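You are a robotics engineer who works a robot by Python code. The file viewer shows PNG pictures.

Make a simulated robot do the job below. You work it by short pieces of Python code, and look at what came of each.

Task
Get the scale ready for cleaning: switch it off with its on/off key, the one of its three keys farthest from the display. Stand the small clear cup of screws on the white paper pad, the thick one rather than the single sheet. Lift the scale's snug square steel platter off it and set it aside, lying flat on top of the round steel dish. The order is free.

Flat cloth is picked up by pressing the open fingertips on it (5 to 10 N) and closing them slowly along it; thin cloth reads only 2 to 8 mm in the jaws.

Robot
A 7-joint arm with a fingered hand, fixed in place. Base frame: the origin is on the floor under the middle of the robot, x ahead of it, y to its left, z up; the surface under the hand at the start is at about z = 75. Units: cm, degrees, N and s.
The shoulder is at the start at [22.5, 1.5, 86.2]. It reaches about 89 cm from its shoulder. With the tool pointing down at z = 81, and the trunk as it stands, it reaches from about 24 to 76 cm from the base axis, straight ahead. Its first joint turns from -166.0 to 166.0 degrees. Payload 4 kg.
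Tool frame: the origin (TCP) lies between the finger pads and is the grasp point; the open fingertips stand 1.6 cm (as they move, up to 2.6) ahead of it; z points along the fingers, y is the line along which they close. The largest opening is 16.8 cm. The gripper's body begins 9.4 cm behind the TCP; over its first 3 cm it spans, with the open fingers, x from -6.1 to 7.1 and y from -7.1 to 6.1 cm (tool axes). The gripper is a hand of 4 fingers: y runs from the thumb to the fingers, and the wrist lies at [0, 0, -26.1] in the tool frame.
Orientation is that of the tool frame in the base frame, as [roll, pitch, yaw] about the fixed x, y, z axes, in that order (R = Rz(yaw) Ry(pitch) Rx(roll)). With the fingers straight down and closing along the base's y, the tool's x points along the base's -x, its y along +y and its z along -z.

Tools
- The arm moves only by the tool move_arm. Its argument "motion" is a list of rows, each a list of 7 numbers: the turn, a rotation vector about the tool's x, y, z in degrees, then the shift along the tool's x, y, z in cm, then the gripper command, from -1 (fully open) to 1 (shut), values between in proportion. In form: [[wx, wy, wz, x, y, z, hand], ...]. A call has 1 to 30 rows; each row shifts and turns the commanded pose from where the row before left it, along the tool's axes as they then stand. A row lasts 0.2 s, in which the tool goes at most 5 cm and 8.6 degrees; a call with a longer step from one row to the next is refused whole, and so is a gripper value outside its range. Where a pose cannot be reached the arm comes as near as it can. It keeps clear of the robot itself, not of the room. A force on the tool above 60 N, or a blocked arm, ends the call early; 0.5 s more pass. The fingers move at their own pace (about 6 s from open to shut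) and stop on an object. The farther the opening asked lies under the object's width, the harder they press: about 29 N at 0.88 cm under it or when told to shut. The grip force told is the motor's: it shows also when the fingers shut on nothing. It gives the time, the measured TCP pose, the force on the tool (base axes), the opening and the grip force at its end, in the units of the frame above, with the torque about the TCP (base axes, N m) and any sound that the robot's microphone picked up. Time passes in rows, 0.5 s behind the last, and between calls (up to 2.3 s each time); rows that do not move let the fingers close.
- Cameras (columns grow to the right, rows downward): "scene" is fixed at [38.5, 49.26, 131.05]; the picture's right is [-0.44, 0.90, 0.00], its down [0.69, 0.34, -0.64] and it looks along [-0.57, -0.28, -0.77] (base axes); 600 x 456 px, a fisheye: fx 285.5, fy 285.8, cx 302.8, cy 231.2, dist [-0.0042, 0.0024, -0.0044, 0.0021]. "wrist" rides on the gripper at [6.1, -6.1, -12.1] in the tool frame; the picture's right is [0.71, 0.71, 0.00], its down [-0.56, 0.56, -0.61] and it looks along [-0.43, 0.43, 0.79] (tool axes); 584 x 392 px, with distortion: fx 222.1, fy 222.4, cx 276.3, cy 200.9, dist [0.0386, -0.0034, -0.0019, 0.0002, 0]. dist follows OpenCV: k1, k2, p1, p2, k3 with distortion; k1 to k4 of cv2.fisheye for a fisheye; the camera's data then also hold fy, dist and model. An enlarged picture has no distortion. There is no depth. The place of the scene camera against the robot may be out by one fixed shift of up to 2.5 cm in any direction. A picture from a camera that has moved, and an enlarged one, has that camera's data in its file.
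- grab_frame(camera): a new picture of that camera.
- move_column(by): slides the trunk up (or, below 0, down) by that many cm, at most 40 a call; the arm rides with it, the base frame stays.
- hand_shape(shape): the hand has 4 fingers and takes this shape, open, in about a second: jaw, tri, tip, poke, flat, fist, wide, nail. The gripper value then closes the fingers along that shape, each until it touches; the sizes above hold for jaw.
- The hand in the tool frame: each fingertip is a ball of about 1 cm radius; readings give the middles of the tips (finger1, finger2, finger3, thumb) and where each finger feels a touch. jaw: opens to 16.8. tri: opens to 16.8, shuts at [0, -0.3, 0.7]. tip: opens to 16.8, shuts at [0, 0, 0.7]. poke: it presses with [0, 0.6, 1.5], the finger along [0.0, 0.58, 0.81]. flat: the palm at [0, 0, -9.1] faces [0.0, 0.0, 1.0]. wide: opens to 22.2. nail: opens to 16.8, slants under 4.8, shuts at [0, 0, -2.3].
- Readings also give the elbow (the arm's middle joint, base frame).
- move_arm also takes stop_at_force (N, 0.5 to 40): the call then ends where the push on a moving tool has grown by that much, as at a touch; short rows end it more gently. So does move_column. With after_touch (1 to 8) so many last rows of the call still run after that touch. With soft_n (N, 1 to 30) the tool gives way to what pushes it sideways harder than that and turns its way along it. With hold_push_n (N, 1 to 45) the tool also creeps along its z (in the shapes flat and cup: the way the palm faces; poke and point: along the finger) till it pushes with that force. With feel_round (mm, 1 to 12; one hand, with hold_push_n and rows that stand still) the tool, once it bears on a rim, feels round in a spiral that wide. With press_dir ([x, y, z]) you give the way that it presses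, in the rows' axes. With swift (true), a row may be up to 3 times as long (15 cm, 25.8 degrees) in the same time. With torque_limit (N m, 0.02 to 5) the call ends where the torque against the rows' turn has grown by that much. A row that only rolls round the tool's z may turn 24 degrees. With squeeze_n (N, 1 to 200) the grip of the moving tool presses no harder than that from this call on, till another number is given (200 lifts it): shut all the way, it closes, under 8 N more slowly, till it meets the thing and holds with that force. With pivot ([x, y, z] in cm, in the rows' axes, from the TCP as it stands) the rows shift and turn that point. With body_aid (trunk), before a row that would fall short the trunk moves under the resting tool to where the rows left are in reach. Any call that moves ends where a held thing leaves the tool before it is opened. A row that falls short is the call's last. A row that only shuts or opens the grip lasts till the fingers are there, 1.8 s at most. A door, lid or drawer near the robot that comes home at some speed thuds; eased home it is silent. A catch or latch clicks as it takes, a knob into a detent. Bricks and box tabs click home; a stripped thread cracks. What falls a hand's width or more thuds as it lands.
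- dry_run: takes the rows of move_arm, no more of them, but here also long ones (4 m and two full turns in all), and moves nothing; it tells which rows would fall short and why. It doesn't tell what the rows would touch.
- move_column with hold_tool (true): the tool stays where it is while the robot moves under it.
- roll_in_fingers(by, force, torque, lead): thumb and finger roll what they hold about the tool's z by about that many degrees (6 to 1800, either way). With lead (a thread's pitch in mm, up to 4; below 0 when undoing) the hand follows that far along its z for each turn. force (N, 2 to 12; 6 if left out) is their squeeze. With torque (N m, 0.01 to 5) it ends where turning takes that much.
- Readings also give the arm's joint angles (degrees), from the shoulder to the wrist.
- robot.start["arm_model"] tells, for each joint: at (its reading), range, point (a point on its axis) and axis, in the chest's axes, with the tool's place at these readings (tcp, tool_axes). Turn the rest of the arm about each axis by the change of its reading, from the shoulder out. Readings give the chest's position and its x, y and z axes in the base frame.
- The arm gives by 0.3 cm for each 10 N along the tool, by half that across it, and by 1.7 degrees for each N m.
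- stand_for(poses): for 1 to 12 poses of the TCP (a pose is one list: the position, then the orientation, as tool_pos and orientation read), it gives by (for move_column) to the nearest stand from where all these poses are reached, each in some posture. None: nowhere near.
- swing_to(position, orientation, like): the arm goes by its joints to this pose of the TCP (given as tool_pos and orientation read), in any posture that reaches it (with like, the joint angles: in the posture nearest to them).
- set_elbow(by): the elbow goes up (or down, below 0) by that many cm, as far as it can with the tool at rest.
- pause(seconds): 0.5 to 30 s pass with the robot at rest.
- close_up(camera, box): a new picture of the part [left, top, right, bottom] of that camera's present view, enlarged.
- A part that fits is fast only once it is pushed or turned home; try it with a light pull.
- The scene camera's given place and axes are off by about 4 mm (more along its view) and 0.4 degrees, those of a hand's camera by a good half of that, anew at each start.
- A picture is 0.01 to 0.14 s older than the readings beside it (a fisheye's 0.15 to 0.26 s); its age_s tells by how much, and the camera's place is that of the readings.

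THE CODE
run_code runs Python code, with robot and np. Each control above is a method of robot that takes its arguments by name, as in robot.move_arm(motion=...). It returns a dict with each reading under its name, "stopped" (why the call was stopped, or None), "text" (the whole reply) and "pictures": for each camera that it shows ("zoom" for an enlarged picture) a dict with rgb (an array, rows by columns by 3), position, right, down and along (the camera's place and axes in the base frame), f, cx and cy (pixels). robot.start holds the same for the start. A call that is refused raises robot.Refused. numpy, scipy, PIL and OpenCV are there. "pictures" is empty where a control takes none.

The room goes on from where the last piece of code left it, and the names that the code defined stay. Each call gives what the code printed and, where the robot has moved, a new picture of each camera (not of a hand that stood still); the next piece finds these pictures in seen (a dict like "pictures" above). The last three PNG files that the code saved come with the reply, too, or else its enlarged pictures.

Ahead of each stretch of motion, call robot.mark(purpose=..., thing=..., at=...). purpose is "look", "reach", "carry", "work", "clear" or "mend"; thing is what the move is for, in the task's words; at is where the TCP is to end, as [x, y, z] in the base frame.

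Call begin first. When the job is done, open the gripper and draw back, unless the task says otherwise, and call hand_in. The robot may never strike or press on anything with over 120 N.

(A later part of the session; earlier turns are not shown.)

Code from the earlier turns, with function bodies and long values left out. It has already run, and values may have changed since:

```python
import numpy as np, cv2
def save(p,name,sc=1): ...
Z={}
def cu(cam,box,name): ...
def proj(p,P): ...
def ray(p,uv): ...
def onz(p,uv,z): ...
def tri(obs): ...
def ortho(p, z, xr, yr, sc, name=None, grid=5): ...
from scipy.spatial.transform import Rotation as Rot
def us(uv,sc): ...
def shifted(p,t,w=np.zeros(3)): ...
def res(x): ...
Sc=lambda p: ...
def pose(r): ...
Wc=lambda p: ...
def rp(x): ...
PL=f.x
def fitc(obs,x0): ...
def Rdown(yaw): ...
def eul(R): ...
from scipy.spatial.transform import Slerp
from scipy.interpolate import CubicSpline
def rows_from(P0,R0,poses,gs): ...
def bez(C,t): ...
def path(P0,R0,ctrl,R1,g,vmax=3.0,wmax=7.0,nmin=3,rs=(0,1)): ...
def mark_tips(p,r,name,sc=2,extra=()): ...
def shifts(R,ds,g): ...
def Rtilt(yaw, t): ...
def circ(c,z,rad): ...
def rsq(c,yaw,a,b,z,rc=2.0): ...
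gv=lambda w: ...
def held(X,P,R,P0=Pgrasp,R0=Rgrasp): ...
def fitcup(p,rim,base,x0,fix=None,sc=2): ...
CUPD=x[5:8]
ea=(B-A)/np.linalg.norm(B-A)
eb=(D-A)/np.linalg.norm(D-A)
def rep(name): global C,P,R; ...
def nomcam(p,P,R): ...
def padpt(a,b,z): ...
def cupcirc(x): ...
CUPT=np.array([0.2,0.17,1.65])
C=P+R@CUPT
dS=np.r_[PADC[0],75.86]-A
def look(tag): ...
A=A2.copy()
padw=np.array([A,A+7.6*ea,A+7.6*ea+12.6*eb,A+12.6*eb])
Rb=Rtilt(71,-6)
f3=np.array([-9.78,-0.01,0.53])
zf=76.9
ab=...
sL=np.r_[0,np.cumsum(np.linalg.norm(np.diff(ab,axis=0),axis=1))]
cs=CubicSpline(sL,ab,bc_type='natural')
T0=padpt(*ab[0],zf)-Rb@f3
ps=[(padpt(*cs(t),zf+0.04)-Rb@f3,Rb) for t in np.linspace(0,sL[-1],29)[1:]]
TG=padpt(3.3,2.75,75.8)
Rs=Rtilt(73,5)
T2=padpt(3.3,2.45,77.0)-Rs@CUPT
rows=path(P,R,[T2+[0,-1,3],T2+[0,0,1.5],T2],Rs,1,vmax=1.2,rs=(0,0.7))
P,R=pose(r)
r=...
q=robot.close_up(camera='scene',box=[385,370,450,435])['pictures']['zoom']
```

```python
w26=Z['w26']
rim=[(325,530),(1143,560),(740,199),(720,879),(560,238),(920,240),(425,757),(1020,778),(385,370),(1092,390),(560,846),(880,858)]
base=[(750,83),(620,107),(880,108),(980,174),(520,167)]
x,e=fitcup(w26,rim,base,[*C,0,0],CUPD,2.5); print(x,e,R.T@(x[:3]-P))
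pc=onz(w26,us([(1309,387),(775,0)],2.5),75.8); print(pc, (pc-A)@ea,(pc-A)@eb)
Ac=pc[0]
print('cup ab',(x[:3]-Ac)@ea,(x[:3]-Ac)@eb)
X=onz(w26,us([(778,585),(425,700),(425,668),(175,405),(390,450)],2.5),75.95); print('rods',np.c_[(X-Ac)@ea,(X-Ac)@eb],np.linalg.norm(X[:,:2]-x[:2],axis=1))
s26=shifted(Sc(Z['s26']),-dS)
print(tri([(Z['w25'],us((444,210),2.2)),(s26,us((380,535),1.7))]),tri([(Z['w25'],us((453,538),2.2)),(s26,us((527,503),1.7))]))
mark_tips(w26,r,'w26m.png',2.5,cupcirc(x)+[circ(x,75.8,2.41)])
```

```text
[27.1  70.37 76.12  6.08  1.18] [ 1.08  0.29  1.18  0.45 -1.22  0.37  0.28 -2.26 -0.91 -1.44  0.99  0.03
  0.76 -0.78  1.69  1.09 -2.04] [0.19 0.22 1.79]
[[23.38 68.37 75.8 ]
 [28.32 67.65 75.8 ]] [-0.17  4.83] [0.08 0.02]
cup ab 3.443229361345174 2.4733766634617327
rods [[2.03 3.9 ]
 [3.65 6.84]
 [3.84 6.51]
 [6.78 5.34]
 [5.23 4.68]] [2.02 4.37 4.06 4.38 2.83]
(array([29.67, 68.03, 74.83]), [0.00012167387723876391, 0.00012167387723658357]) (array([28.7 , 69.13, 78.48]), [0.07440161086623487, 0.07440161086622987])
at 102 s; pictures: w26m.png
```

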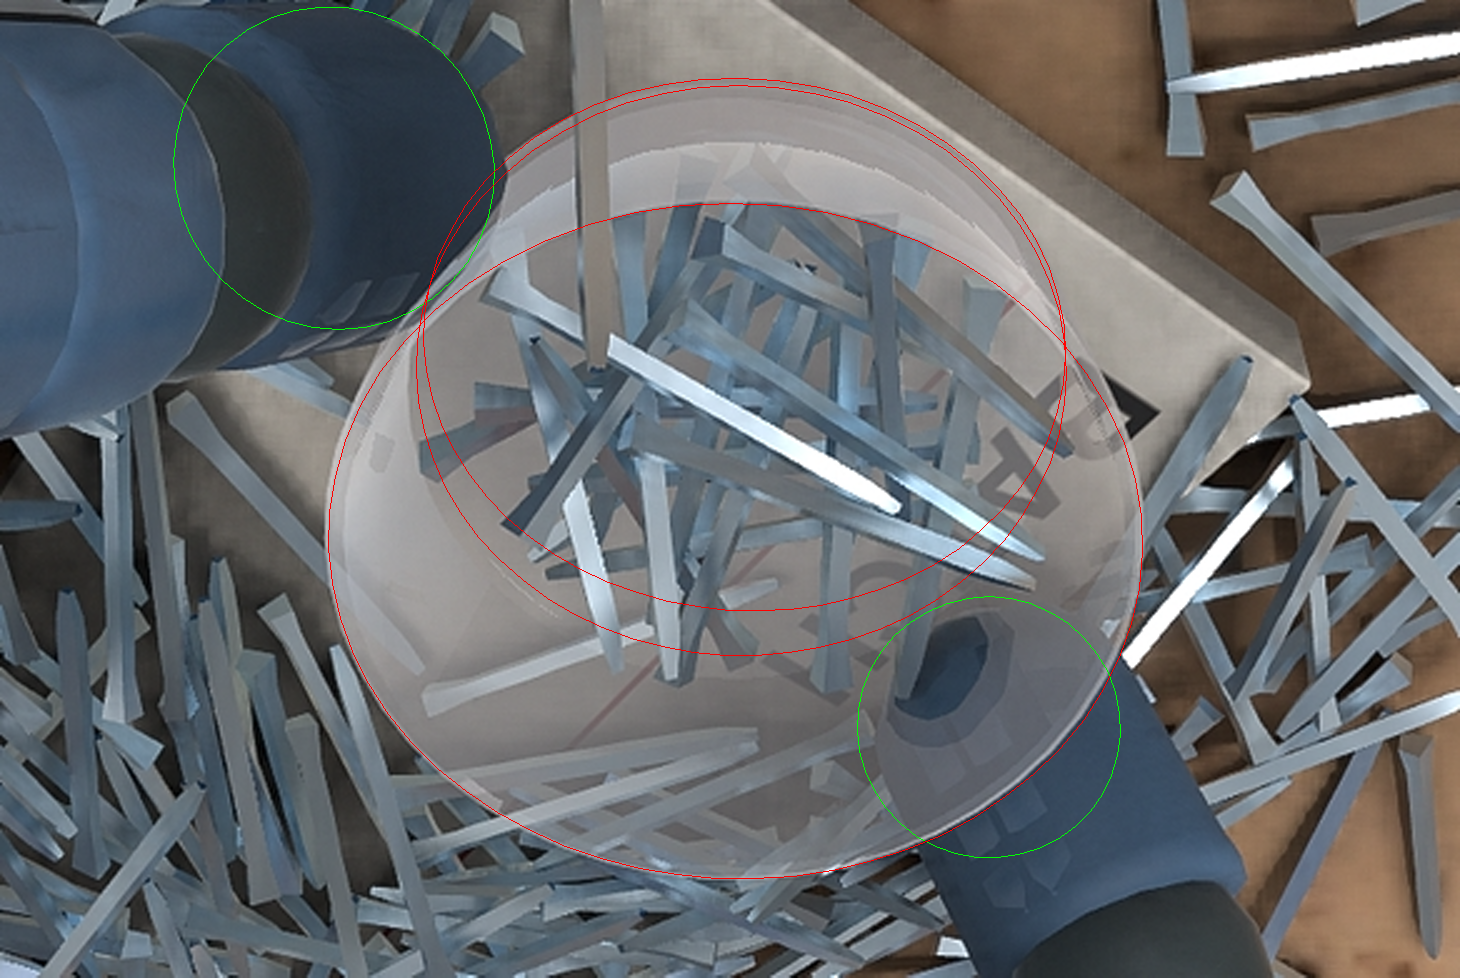

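```python
robot.mark(purpose='clear',thing='the small clear cup of screws',at=[float(v) for v in P])
r=robot.move_arm(motion=[[0,0,0,0,0,0,gv(7.2)]]); print(r['text'])
P,R=pose(r)
q=robot.close_up(camera='wrist',box=[225,130,335,238])['pictures']['zoom']; Z['w27']=q; save(q,'w27.png',2.5)
q=robot.close_up(camera='scene',box=[385,370,450,435])['pictures']['zoom']; Z['s27']=q; save(q,'s27.png',1.7)
```

```text
clock: 103.9
tool_pos: [27.31, 70.31, 77.7]
orientation: [-179.9, 5.1, -107.2]
ft_force: [-1.8, -0.1, 1.7]
mean force: [-0.2, 0.35, 2.83]
wrist_torque: [-0.04, -0.06, -0.01]
gripper_width: 7.51
finger_force: 0.1
shape: tip
fingertips: [[12.45, -0.02, -1.18], [-0.03, 4.62, 0.68], [-12.46, 0.04, -1.23], [0.05, -4.89, 0.75]]
joint angles: [-69.5, -5.0, 68.8, 26.7, 1.9, 79.5, -90.1]
elbow: [18.71, 40.22, 103.11]
joints allow a turn about the tool's z of: [270.0, -90.0]
trunk travel left (down, up): [-45.2, 13.8]
chest position: [-0.09, 0.0, 96.78]
chest axes: [[1.0, 0.0001, 0.0001], [-0.0001, 1.0, -0.0001], [-0.0001, 0.0001, 1.0]]
at 105 s; pictures: scene, wrist, w27.png, s27.png
```

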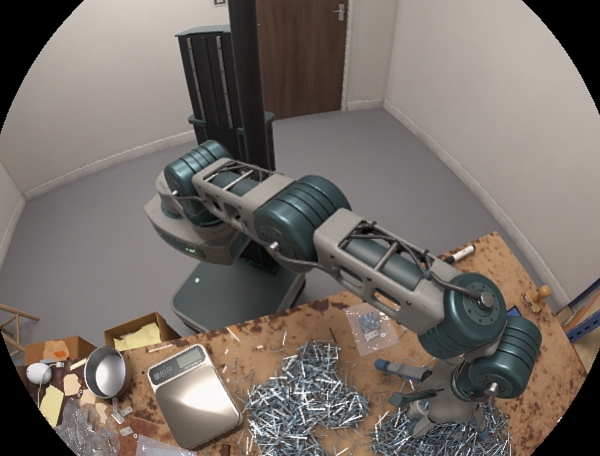

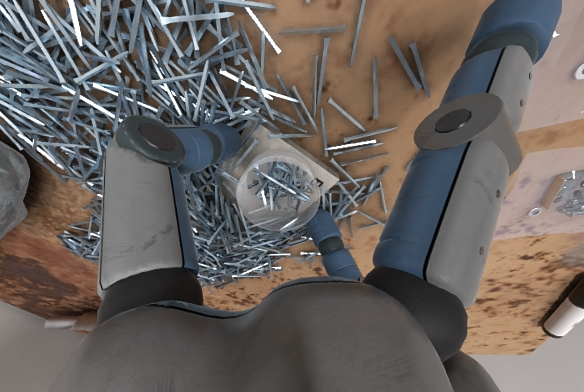

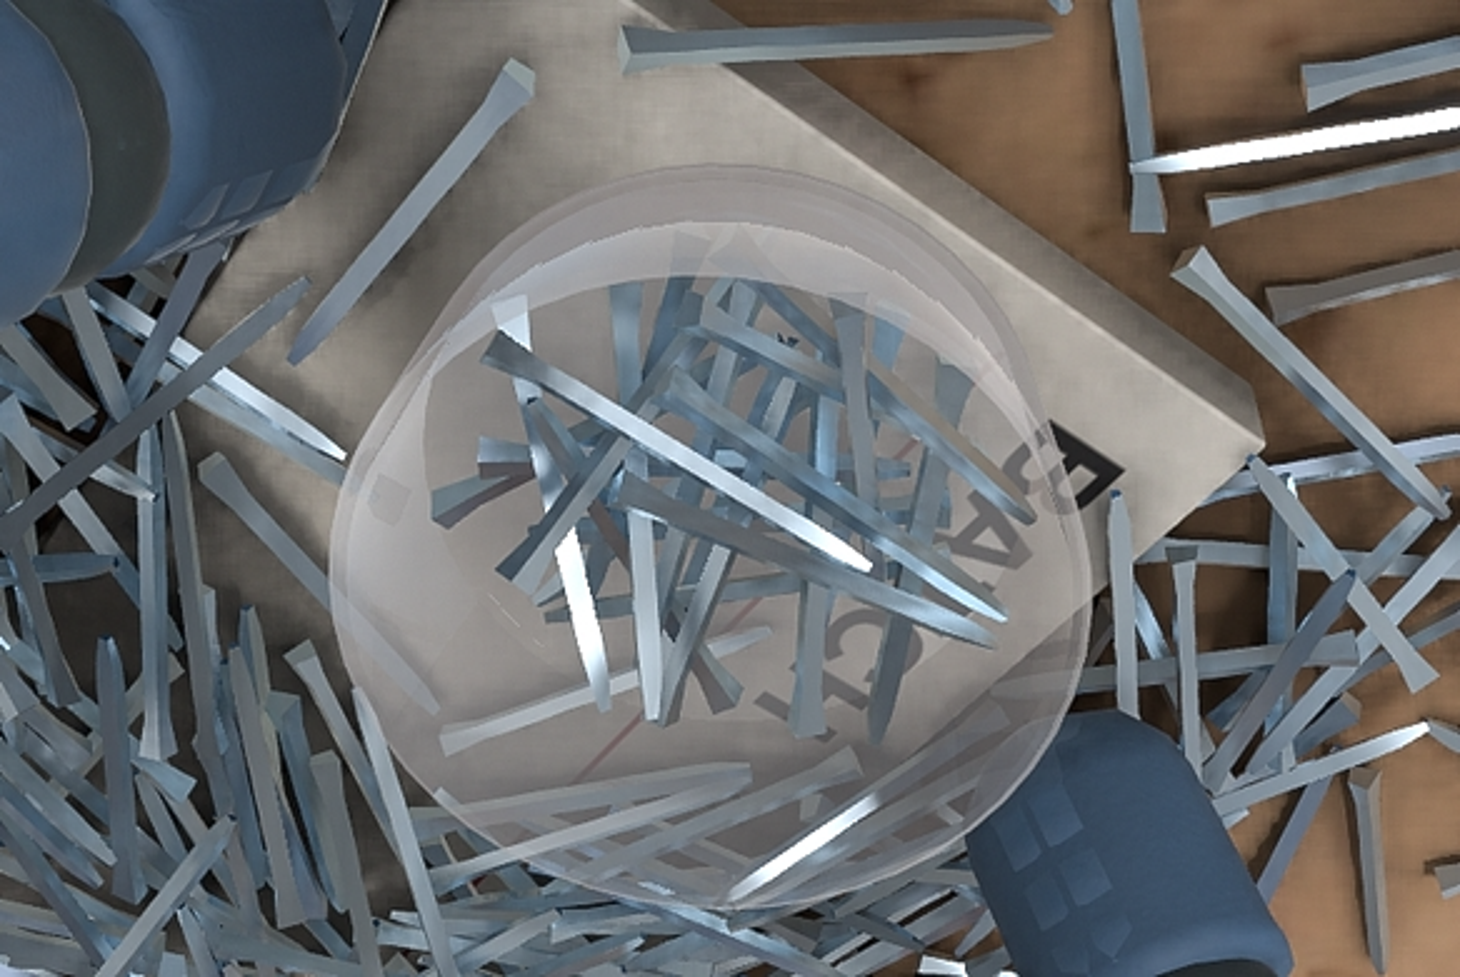

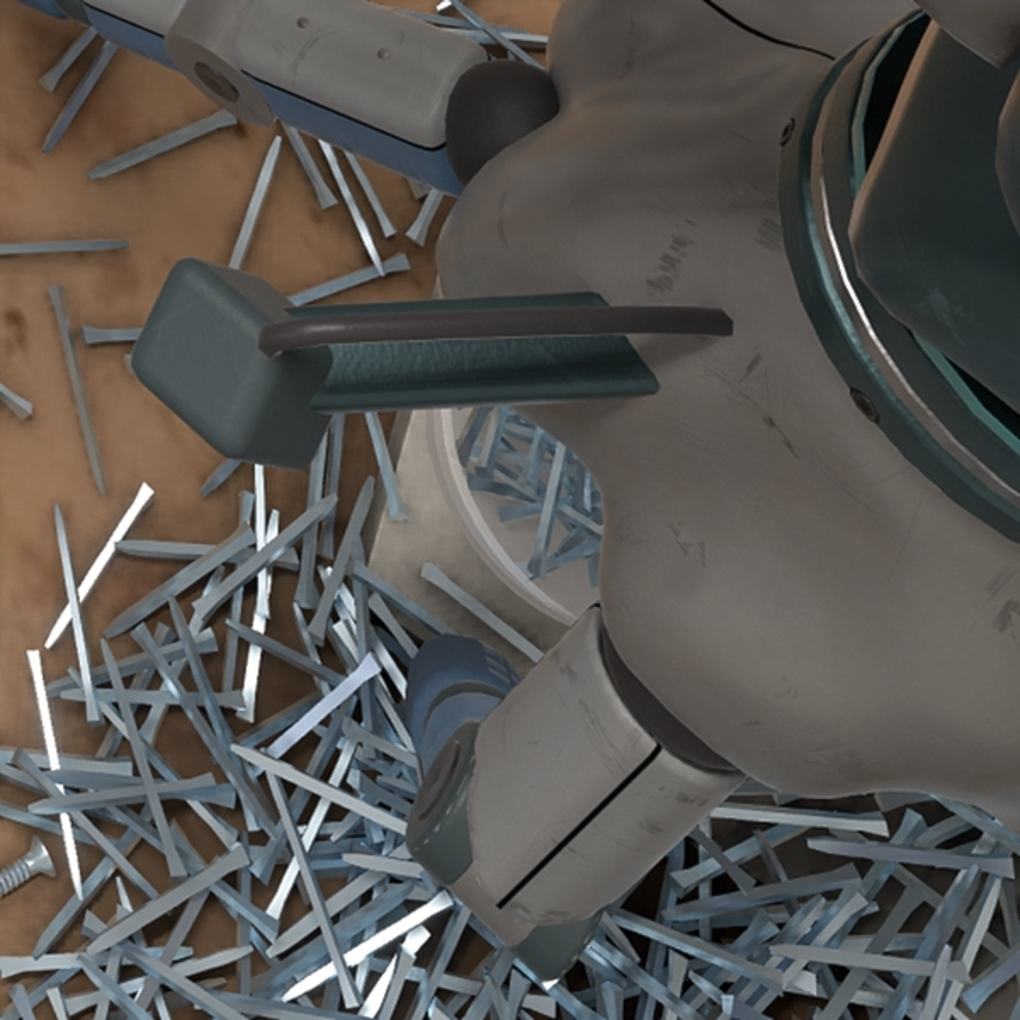

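```python
w27=Z['w27']
rim=[(329,580),(1092,600),(720,269),(700,906),(540,305),(890,310),(420,795),(980,815),(385,420),(1045,445),(540,875),(850,885)]
base=[(720,163),(600,186),(840,186),(950,260),(500,245)]
for cam in (w27,nomcam(w27,P,R)):
    x,e=fitcup(cam,rim,base,[*C,0,0],CUPD,2.5); print(x,e)
    print(onz(cam,us([(1264,444)],2.5),75.8))
mark_tips(nomcam(w27,P,R),r,'w27m.png',2.5,cupcirc(x))
x0=x.copy(); x0[3:5]=0; x0[2]=75.8
mark_tips(nomcam(w27,P,R),r,'w27n.png',2.5,cupcirc(x0))
```

```text
[27.27 70.54 76.15  7.11  1.01] [-0.1   0.1   0.8  -0.5  -0.63  0.12  0.67 -0.56 -0.05 -0.91  1.29 -0.66
  0.48 -0.94  0.92  0.87 -1.06]
[[23.43 68.47 75.8 ]]
[27.2  70.43 76.19  7.13  1.07] [-0.11  0.1   0.8  -0.49 -0.63  0.12  0.67 -0.56 -0.05 -0.91  1.29 -0.66
  0.49 -0.94  0.93  0.87 -1.06]
[[23.34 68.39 75.8 ]]
at 105 s; pictures: w27m.png, w27n.png
```

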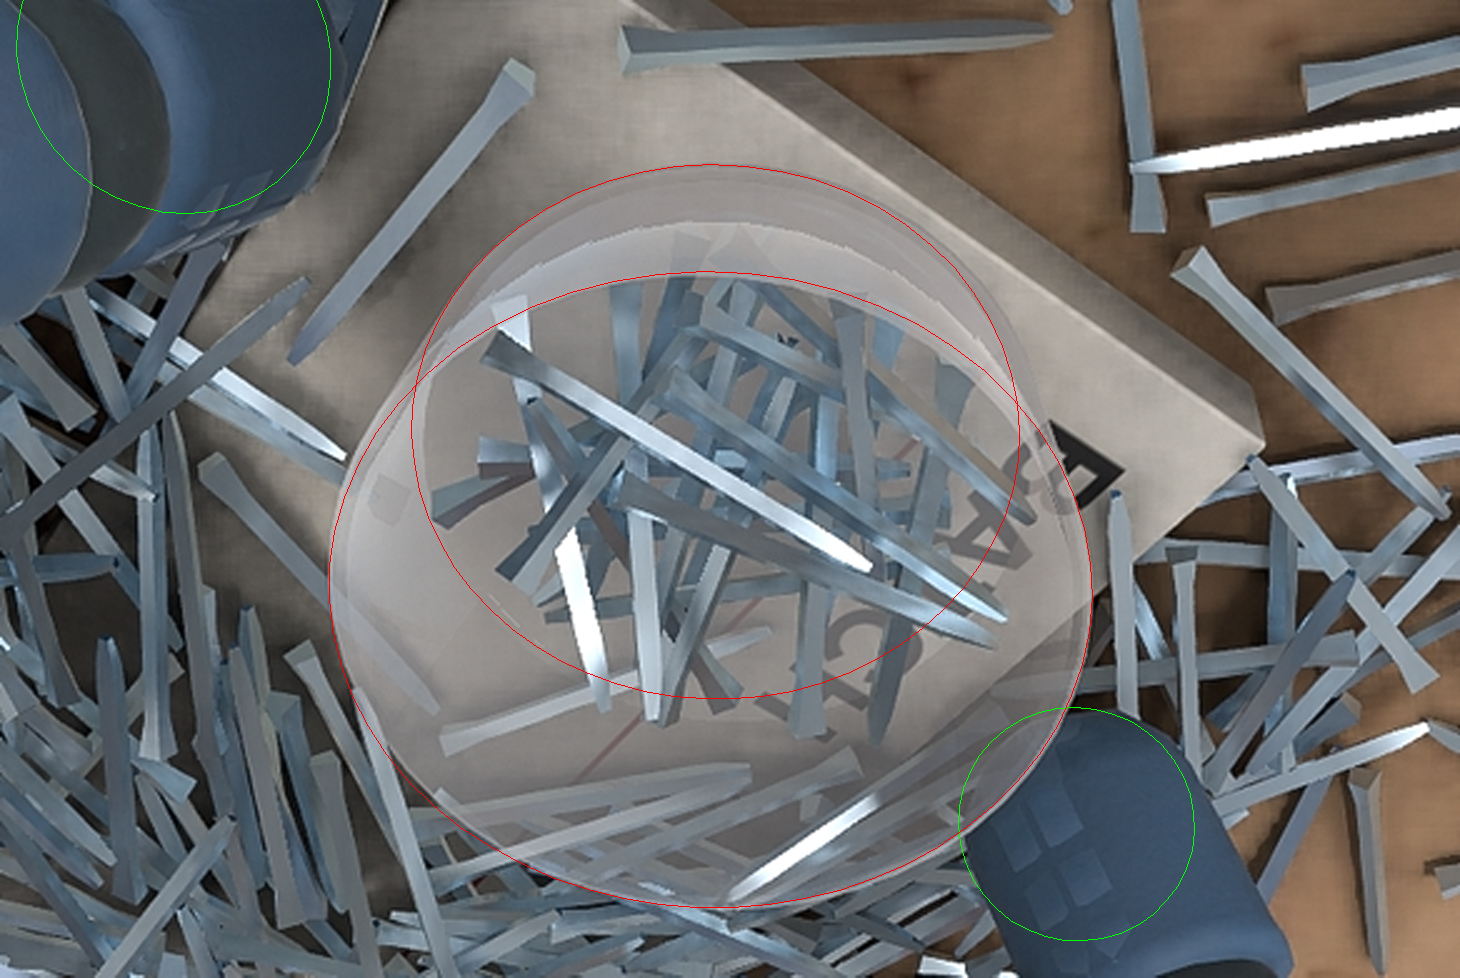

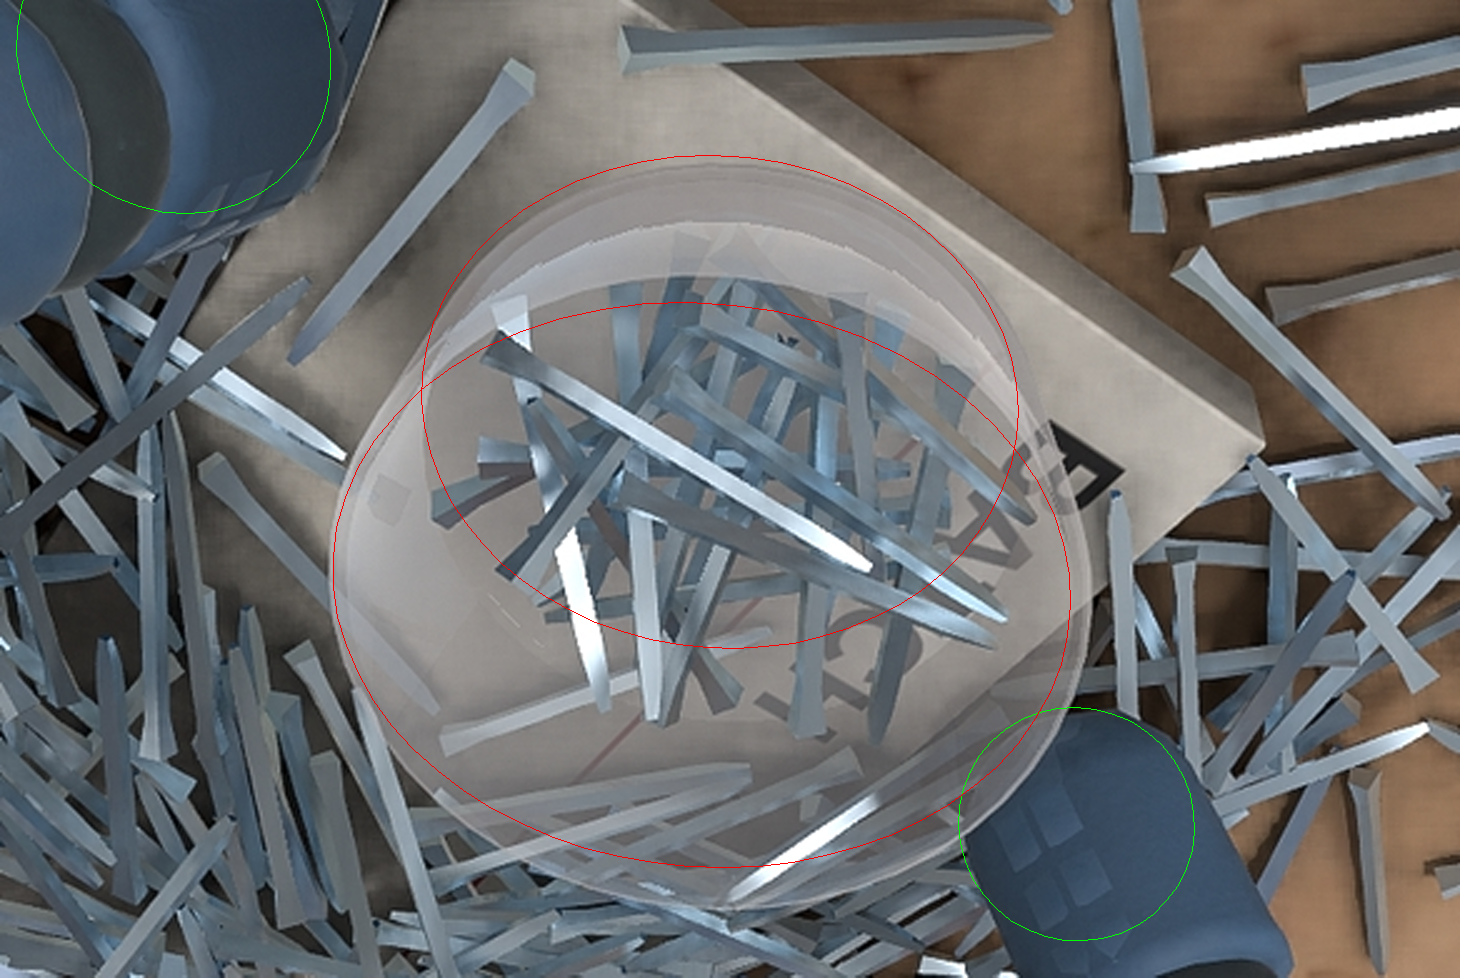

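```python
Pc=P+[0,0,-0.08]
R10=Rtilt(73,10); R6=Rtilt(73,6)
G1=np.array([27.25,70.27,77.78]); T1=G1-0.65*R10[:,2]
G2=np.array([27.23,70.48,77.32]); T2=G2-0.65*R6[:,2]
rowsA=path(Pc,R,[Pc+[0,0,0.5],T1],R10,gv(6.6),vmax=0.4,wmax=2.0,rs=(0.2,1))+[[0,0,0,0,0,0,1]]*2
rowsB=path(T1,R10,[T2],R6,1,vmax=0.15,wmax=1.2)
rowsC=shifts(R6,[0.15*eb]*4,1)
print(robot.dry_run(motion=rowsA+rowsB+rowsC)['text'])
robot.mark(purpose='mend',thing='the small clear cup of screws, which leans on a screw',at=[float(v) for v in T2])
r=robot.move_arm(motion=rowsA,squeeze_n=6); print(r['text']); print(T1)
if 4.6<r['gripper_width']<5.5:
    r=robot.move_arm(motion=rowsB); print(r['text']); print(T2)
P,R=pose(r)
q=robot.close_up(camera='wrist',box=[225,130,335,238])['pictures']['zoom']; Z['w28']=q; save(q,'w28.png',2.5)
```

```text
every row is in reach
fingertips at the last pose, as now bent (base frame): [[23.7, 59.1, 77.9], [22.9, 72.4, 77.4], [30.8, 82.7, 80.4], [31.7, 69.8, 77.3]]
clock: 110.6
tool_pos: [27.15, 70.18, 78.52]
orientation: [-179.9, 9.7, -106.7]
ft_force: [0.1, -0.5, 0.5]
mean force: [-0.09, -0.03, 0.54]
wrist_torque: [-0.03, -0.02, -0.03]
gripper_width: 4.68
finger_force: 6.1
shape: tip
fingertips: [[11.13, 0.0, -0.16], [0.0, 3.44, 0.69], [-11.08, 0.02, -0.19], [-0.05, -3.28, 0.56]]
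touch: [-, [0.03, 2.74, 0.76], -, [0.0, -2.5, 0.55]]
joint angles: [-63.5, -12.9, 57.0, 47.8, 1.1, 65.4, -88.0]
elbow: [19.03, 38.12, 108.1]
joints allow a turn about the tool's z of: [260.0, -80.0]
trunk travel left (down, up): [-45.2, 13.8]
chest position: [-0.08, 0.01, 96.78]
chest axes: [[1.0, 0.0, 0.0], [0.0, 1.0, -0.0003], [0.0, 0.0003, 1.0]]
[27.22 70.16 78.42]
clock: 112.2
tool_pos: [27.24, 70.44, 78.13]
orientation: [179.9, 6.0, -106.7]
ft_force: [0.2, 1.1, 2.1]
wrist_torque: [-0.02, -0.05, 0.04]
gripper_width: 4.71
finger_force: 6.0
shape: tip
fingertips: [[9.84, -0.02, 0.54], [0.0, 3.44, 0.69], [-9.78, 0.01, 0.45], [-0.02, -3.11, 0.51]]
touch: [-, [-0.05, 2.77, 0.73], -, [0.02, -2.42, 0.59]]
joint angles: [-68.1, -6.5, 66.6, 30.2, -0.1, 77.2, -88.7]
elbow: [19.14, 40.1, 103.83]
joints allow a turn about the tool's z of: [260.0, -80.0]
trunk travel left (down, up): [-45.2, 13.8]
chest position: [-0.08, -0.01, 96.78]
chest axes: [[1.0, 0.0, 0.0001], [0.0, 1.0, -0.0001], [-0.0001, 0.0001, 1.0]]
[27.21 70.42 77.97]
at 112 s; pictures: scene, wrist, w28.png
```

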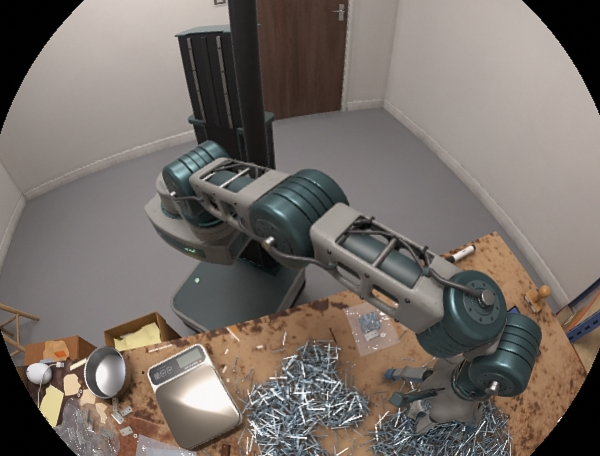

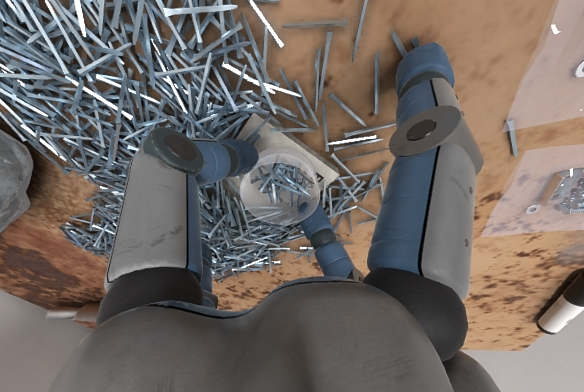

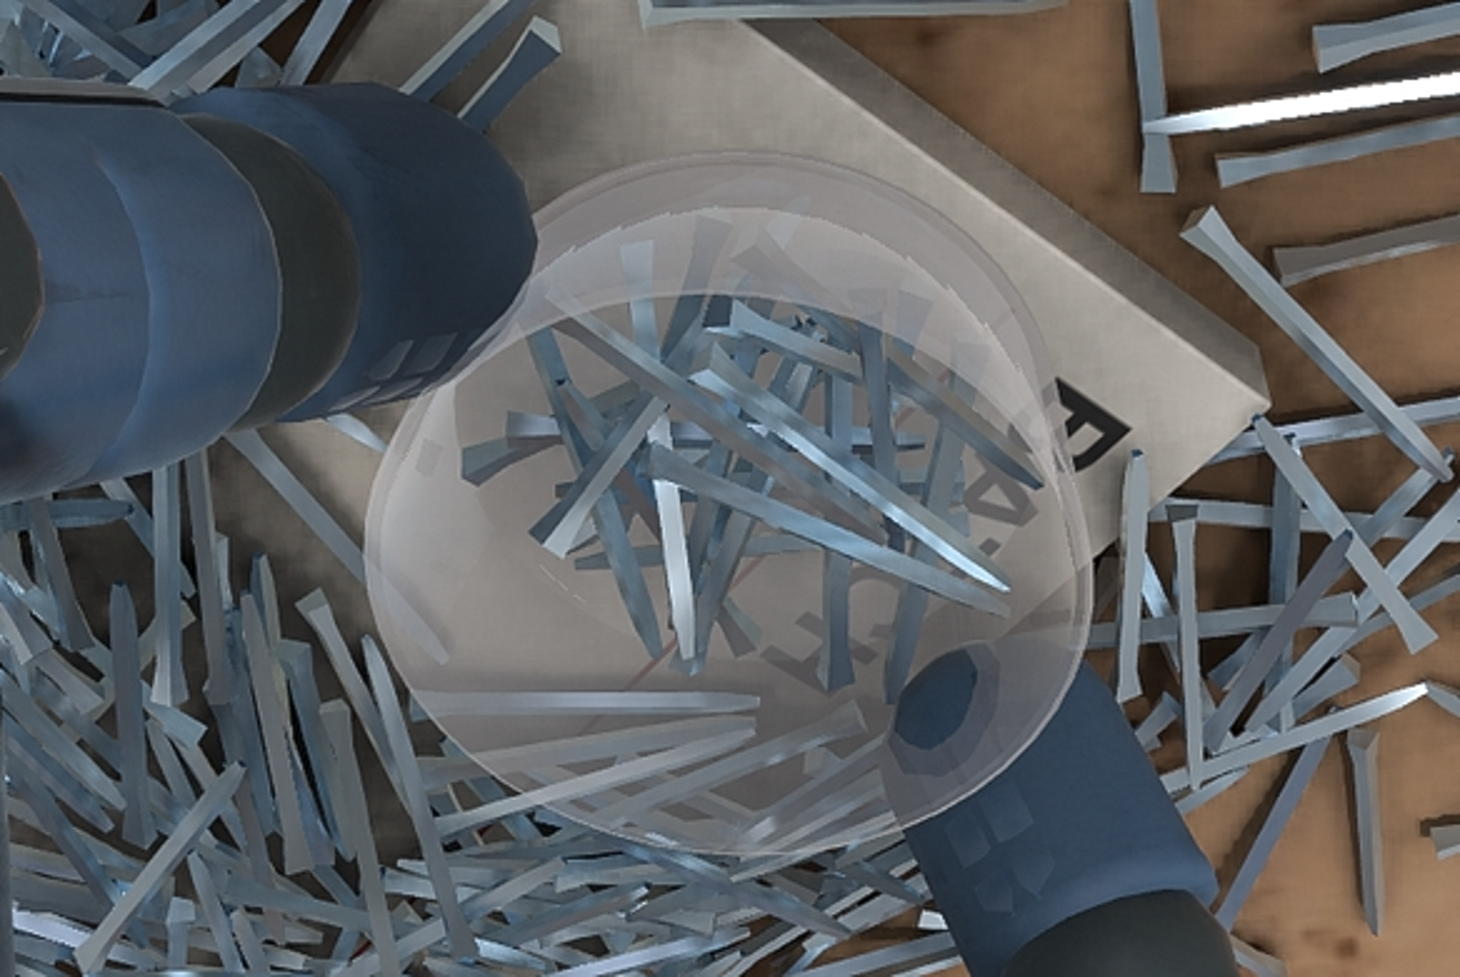

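```python
w28=Z['w28']
rim=[(364,550),(1091,590),(700,286),(740,854),(540,314),(880,327),(440,745),(1000,768),(415,405),(1040,455),(580,828),(880,834)]
base=[(750,151),(630,174),(870,177),(980,255),(550,225)]
for cam in (w28,nomcam(w28,P,R)):
    x,e=fitcup(cam,rim,base,[*C,0,0],CUPD,2.5); print(x,e)
    Ac=onz(cam,us([(1269,406)],2.5),75.8)[0]; print(Ac,'cup ab',(x[:3]-Ac)@ea,(x[:3]-Ac)@eb)
X=onz(cam,us([(758,703),(590,702),(420,700),(445,660),(430,460)],2.5),75.95); print('rods',np.c_[(X-Ac)@ea,(X-Ac)@eb],np.linalg.norm(X[:,:2]-x[:2],axis=1))
mark_tips(cam,r,'w28m.png',2.5,cupcirc(x))
```

```text
[26.95 70.75 75.9   1.51  2.2 ] [-0.59  1.88  0.26 -2.15  1.14 -1.25  3.83 -0.88  0.71 -0.96  1.   -1.69
  1.2  -1.53  1.64  1.39 -4.5 ]
[23.37 68.47 75.8 ] cup ab 3.2752362146750014 2.7259978209406897
[26.87 70.65 75.95  1.51  2.13] [-0.59  1.89  0.26 -2.15  1.14 -1.25  3.83 -0.88  0.71 -0.96  1.   -1.69
  1.2  -1.53  1.64  1.38 -4.5 ]
[23.27 68.39 75.8 ] cup ab 3.3023830966902645 2.7080712370512097
rods [[1.31 5.19]
 [2.54 6.19]
 [3.81 7.21]
 [3.89 6.61]
 [5.17 4.69]] [3.2  3.57 4.52 3.94 2.71]
at 112 s; pictures: w28m.png
```

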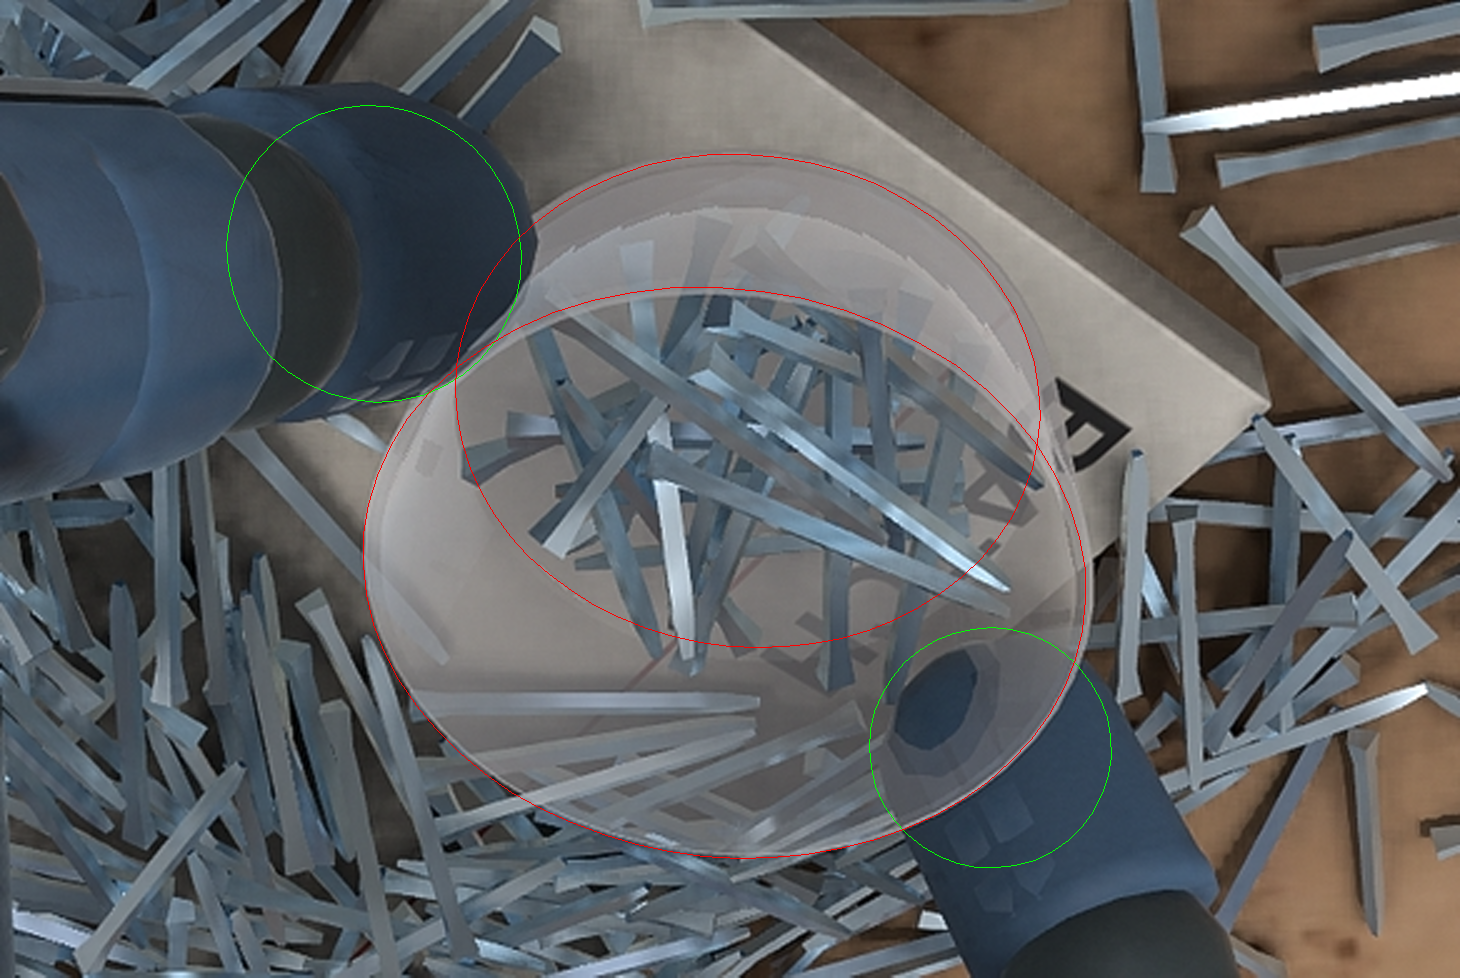

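```python
robot.mark(purpose='clear',thing='the small clear cup of screws',at=[float(P[0]),float(P[1]),82.0])
r=robot.move_arm(motion=[[0,0,0,0,0,0,gv(7.2)]]); print(r['text'])
P,R=pose(r)
q=robot.close_up(camera='wrist',box=[225,130,335,238])['pictures']['zoom']; Z['w29']=q; save(q,'w29.png',2.5)
cam=nomcam(q,P,R); x0=np.array([26.95,70.6,75.85,0,0]); mark_tips(cam,r,'w29m.png',2.5,cupcirc(x0))
```

```text
clock: 113.5
tool_pos: [27.19, 70.46, 78.04]
orientation: [179.9, 5.8, -106.7]
ft_force: [-0.1, 0.4, 0.9]
mean force: [-0.06, 0.49, 1.22]
wrist_torque: [-0.01, -0.02, -0.03]
gripper_width: 7.14
finger_force: 0.0
shape: tip
fingertips: [[12.29, 0.01, -1.22], [-0.03, 4.56, 0.66], [-12.34, 0.05, -1.29], [0.0, -4.41, 0.64]]
joint angles: [-68.1, -6.6, 66.6, 30.4, 0.0, 77.0, -88.6]
elbow: [19.14, 40.1, 103.83]
joints allow a turn about the tool's z of: [260.0, -80.0]
trunk travel left (down, up): [-45.2, 13.8]
chest position: [-0.08, 0.01, 96.78]
chest axes: [[1.0, 0.0, 0.0], [0.0, 1.0, -0.0003], [0.0, 0.0003, 1.0]]
at 114 s; pictures: scene, wrist, w29.png, w29m.png
```

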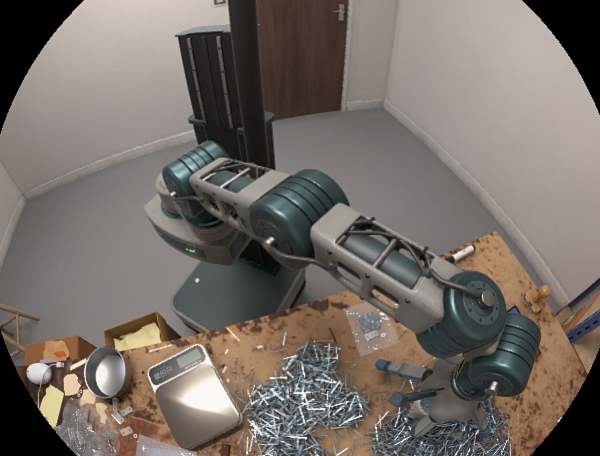

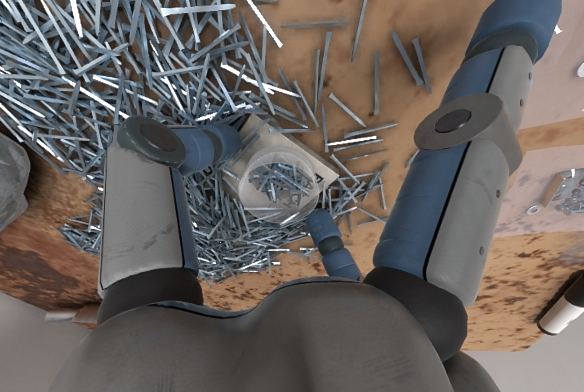

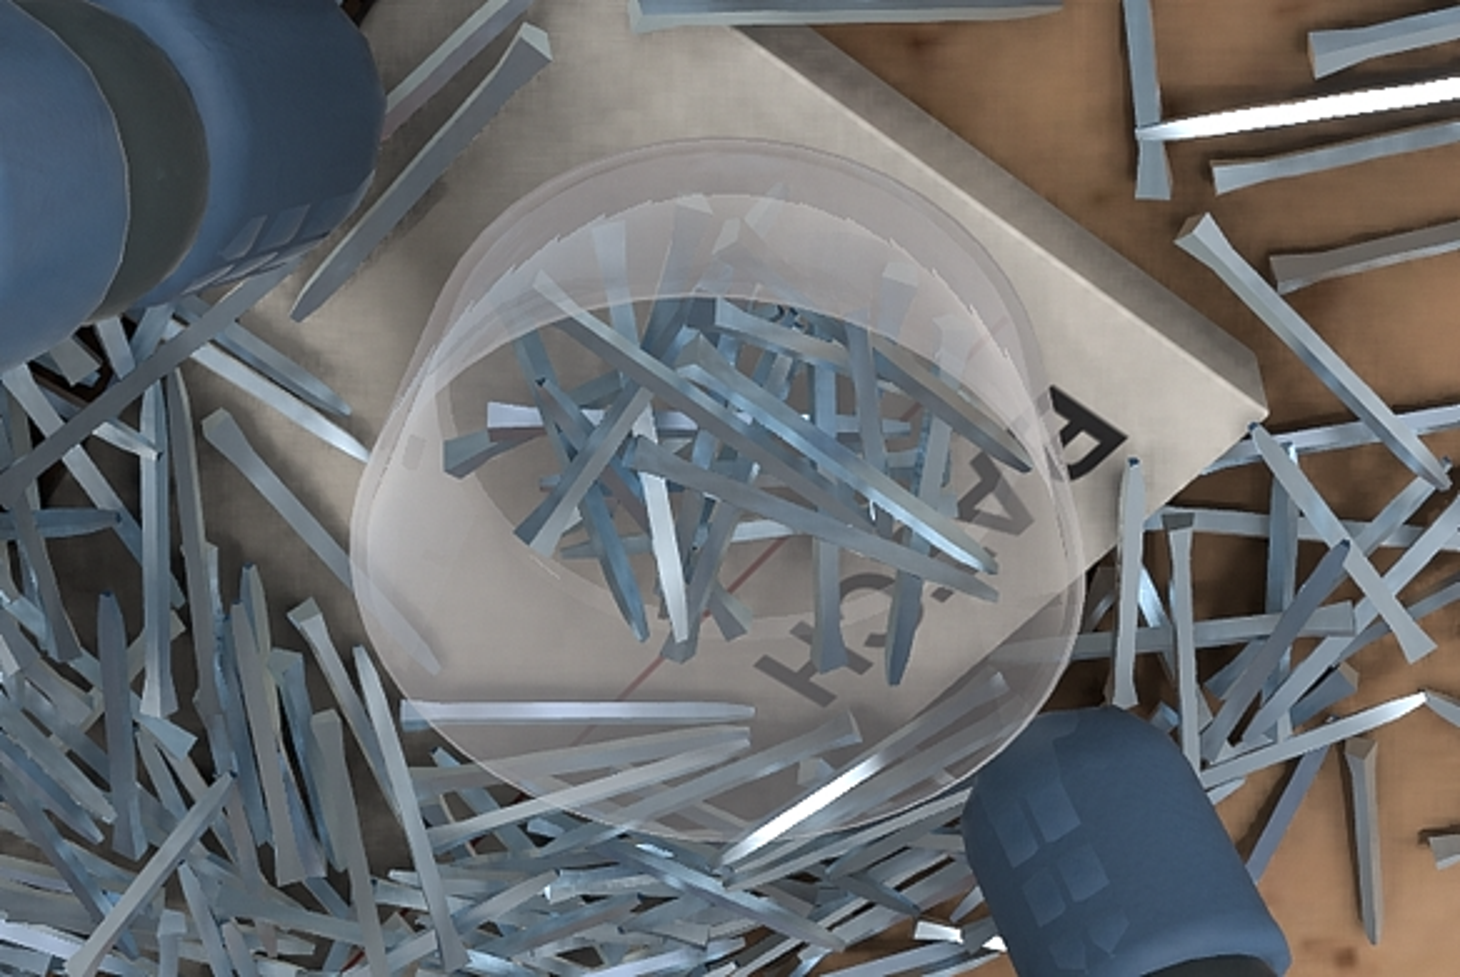

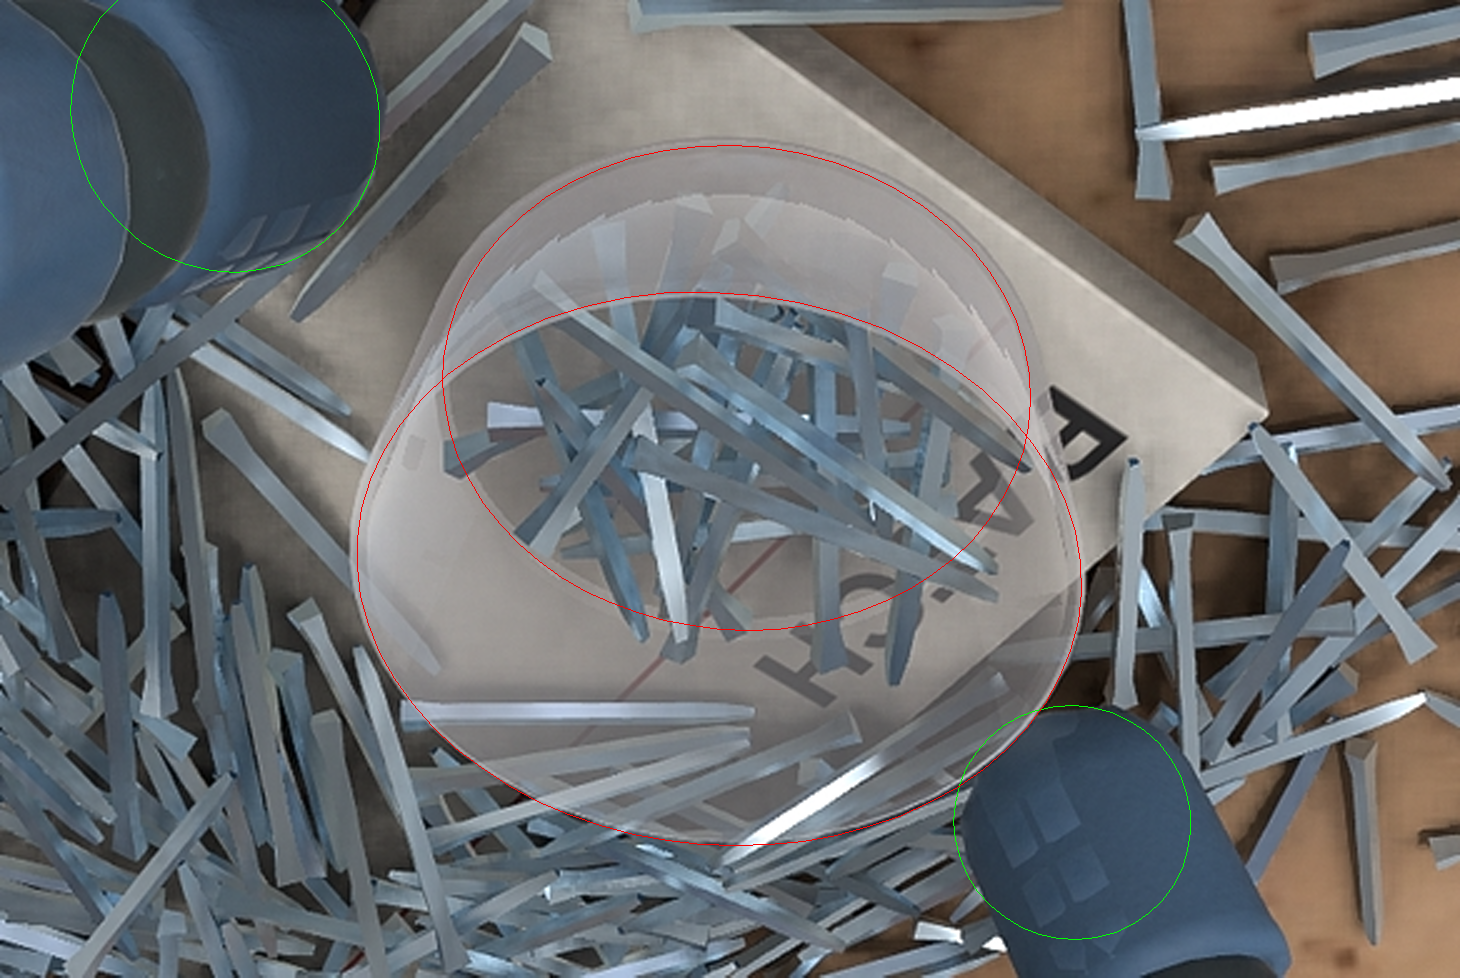

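```python
PC=np.array([45.92,32.0]); YAW=PL[2]+90
Rpl=Rdown(YAW); T=np.r_[PC,81.3]
T1=P+[-0.3,-1.0,3.6]; R1=Rtilt(73,7)
rows0=rows_from(P,R,[(P+[0,0,0.3],R),(P+[-0.03,-0.1,1.0],Rtilt(73,6.4)),(P+[-0.12,-0.4,2.1],R1),(T1,R1)],[gv(7.2)]*4)
C_=[T1,T1+[-1.5,-5,6],T+[-1,3,7],T]
tt=np.linspace(0,1,201); pts=np.array([bez(C_,t) for t in tt]); L=np.r_[0,np.cumsum(np.linalg.norm(np.diff(pts,axis=0),axis=1))]
v=np.r_[2.0,2.5,[3.0]*12,2.5,1.9,1.3,0.7,0.3]; e=np.cumsum(v)/v.sum(); sl=Slerp([0,1],Rot.from_matrix([R1,Rpl]))
ps=[(bez(C_,np.interp(x_*L[-1],L,tt)),sl(min(float(x_),1)).as_matrix()) for x_ in e]
rows=rows0+rows_from(T1,R1,ps,[gv(15.4)]*len(ps))
d=robot.dry_run(motion=rows)['text']; print(len(rows),L[-1],d)
if d.startswith('every'):
    robot.mark(purpose='reach',thing="the scale's square steel platter",at=[float(v) for v in T])
    r=robot.move_arm(motion=rows); print(r['text']); print(T)
    P,R=pose(r)
    q=robot.close_up(camera='wrist',box=[160,40,410,250])['pictures']['zoom']; Z['w30']=q; save(q,'w30.png',2.5)
    q=robot.close_up(camera='scene',box=[385,370,450,435])['pictures']['zoom']; Z['s30']=q; save(q,'s30.png',1.7)
    q=robot.close_up(camera='scene',box=[135,335,255,455])['pictures']['zoom']; Z['s31']=q; mark_tips(Sc(q),r,'s31.png',2,[rsq(PL[:2],PL[2],PL[3],PL[4],PL[5])])
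```

```text
23 44.50830667104161 every row is in reach
fingertips at the last pose, as now bent (base frame): [[39.7, 21.2, 82.6], [41.9, 34.2, 80.6], [52.0, 42.7, 82.6], [49.9, 29.7, 80.6]]
clock: 121.3
tool_pos: [45.78, 32.01, 81.17]
orientation: [179.8, 0.0, -119.9]
ft_force: [0.0, 0.4, -0.5]
wrist_torque: [-0.01, 0.01, 0.01]
gripper_width: 15.49
finger_force: 0.1
shape: tip
fingertips: [[12.28, -0.03, -1.37], [-0.06, 8.58, 0.69], [-12.35, 0.04, -1.32], [0.06, -8.71, 0.7]]
joint angles: [-27.7, -15.8, 13.7, 112.8, -0.4, 53.6, -106.4]
elbow: [27.53, 14.43, 121.5]
joints allow a turn about the tool's z of: [300.0, -70.0]
trunk travel left (down, up): [-45.2, 13.8]
chest position: [-0.03, -0.06, 96.8]
chest axes: [[1.0, 0.0, -0.0001], [0.0, 1.0, -0.0003], [0.0001, 0.0003, 1.0]]
[45.92 32.   81.3 ]
at 121 s; pictures: scene, wrist, w30.png, s30.png, s31.png
```

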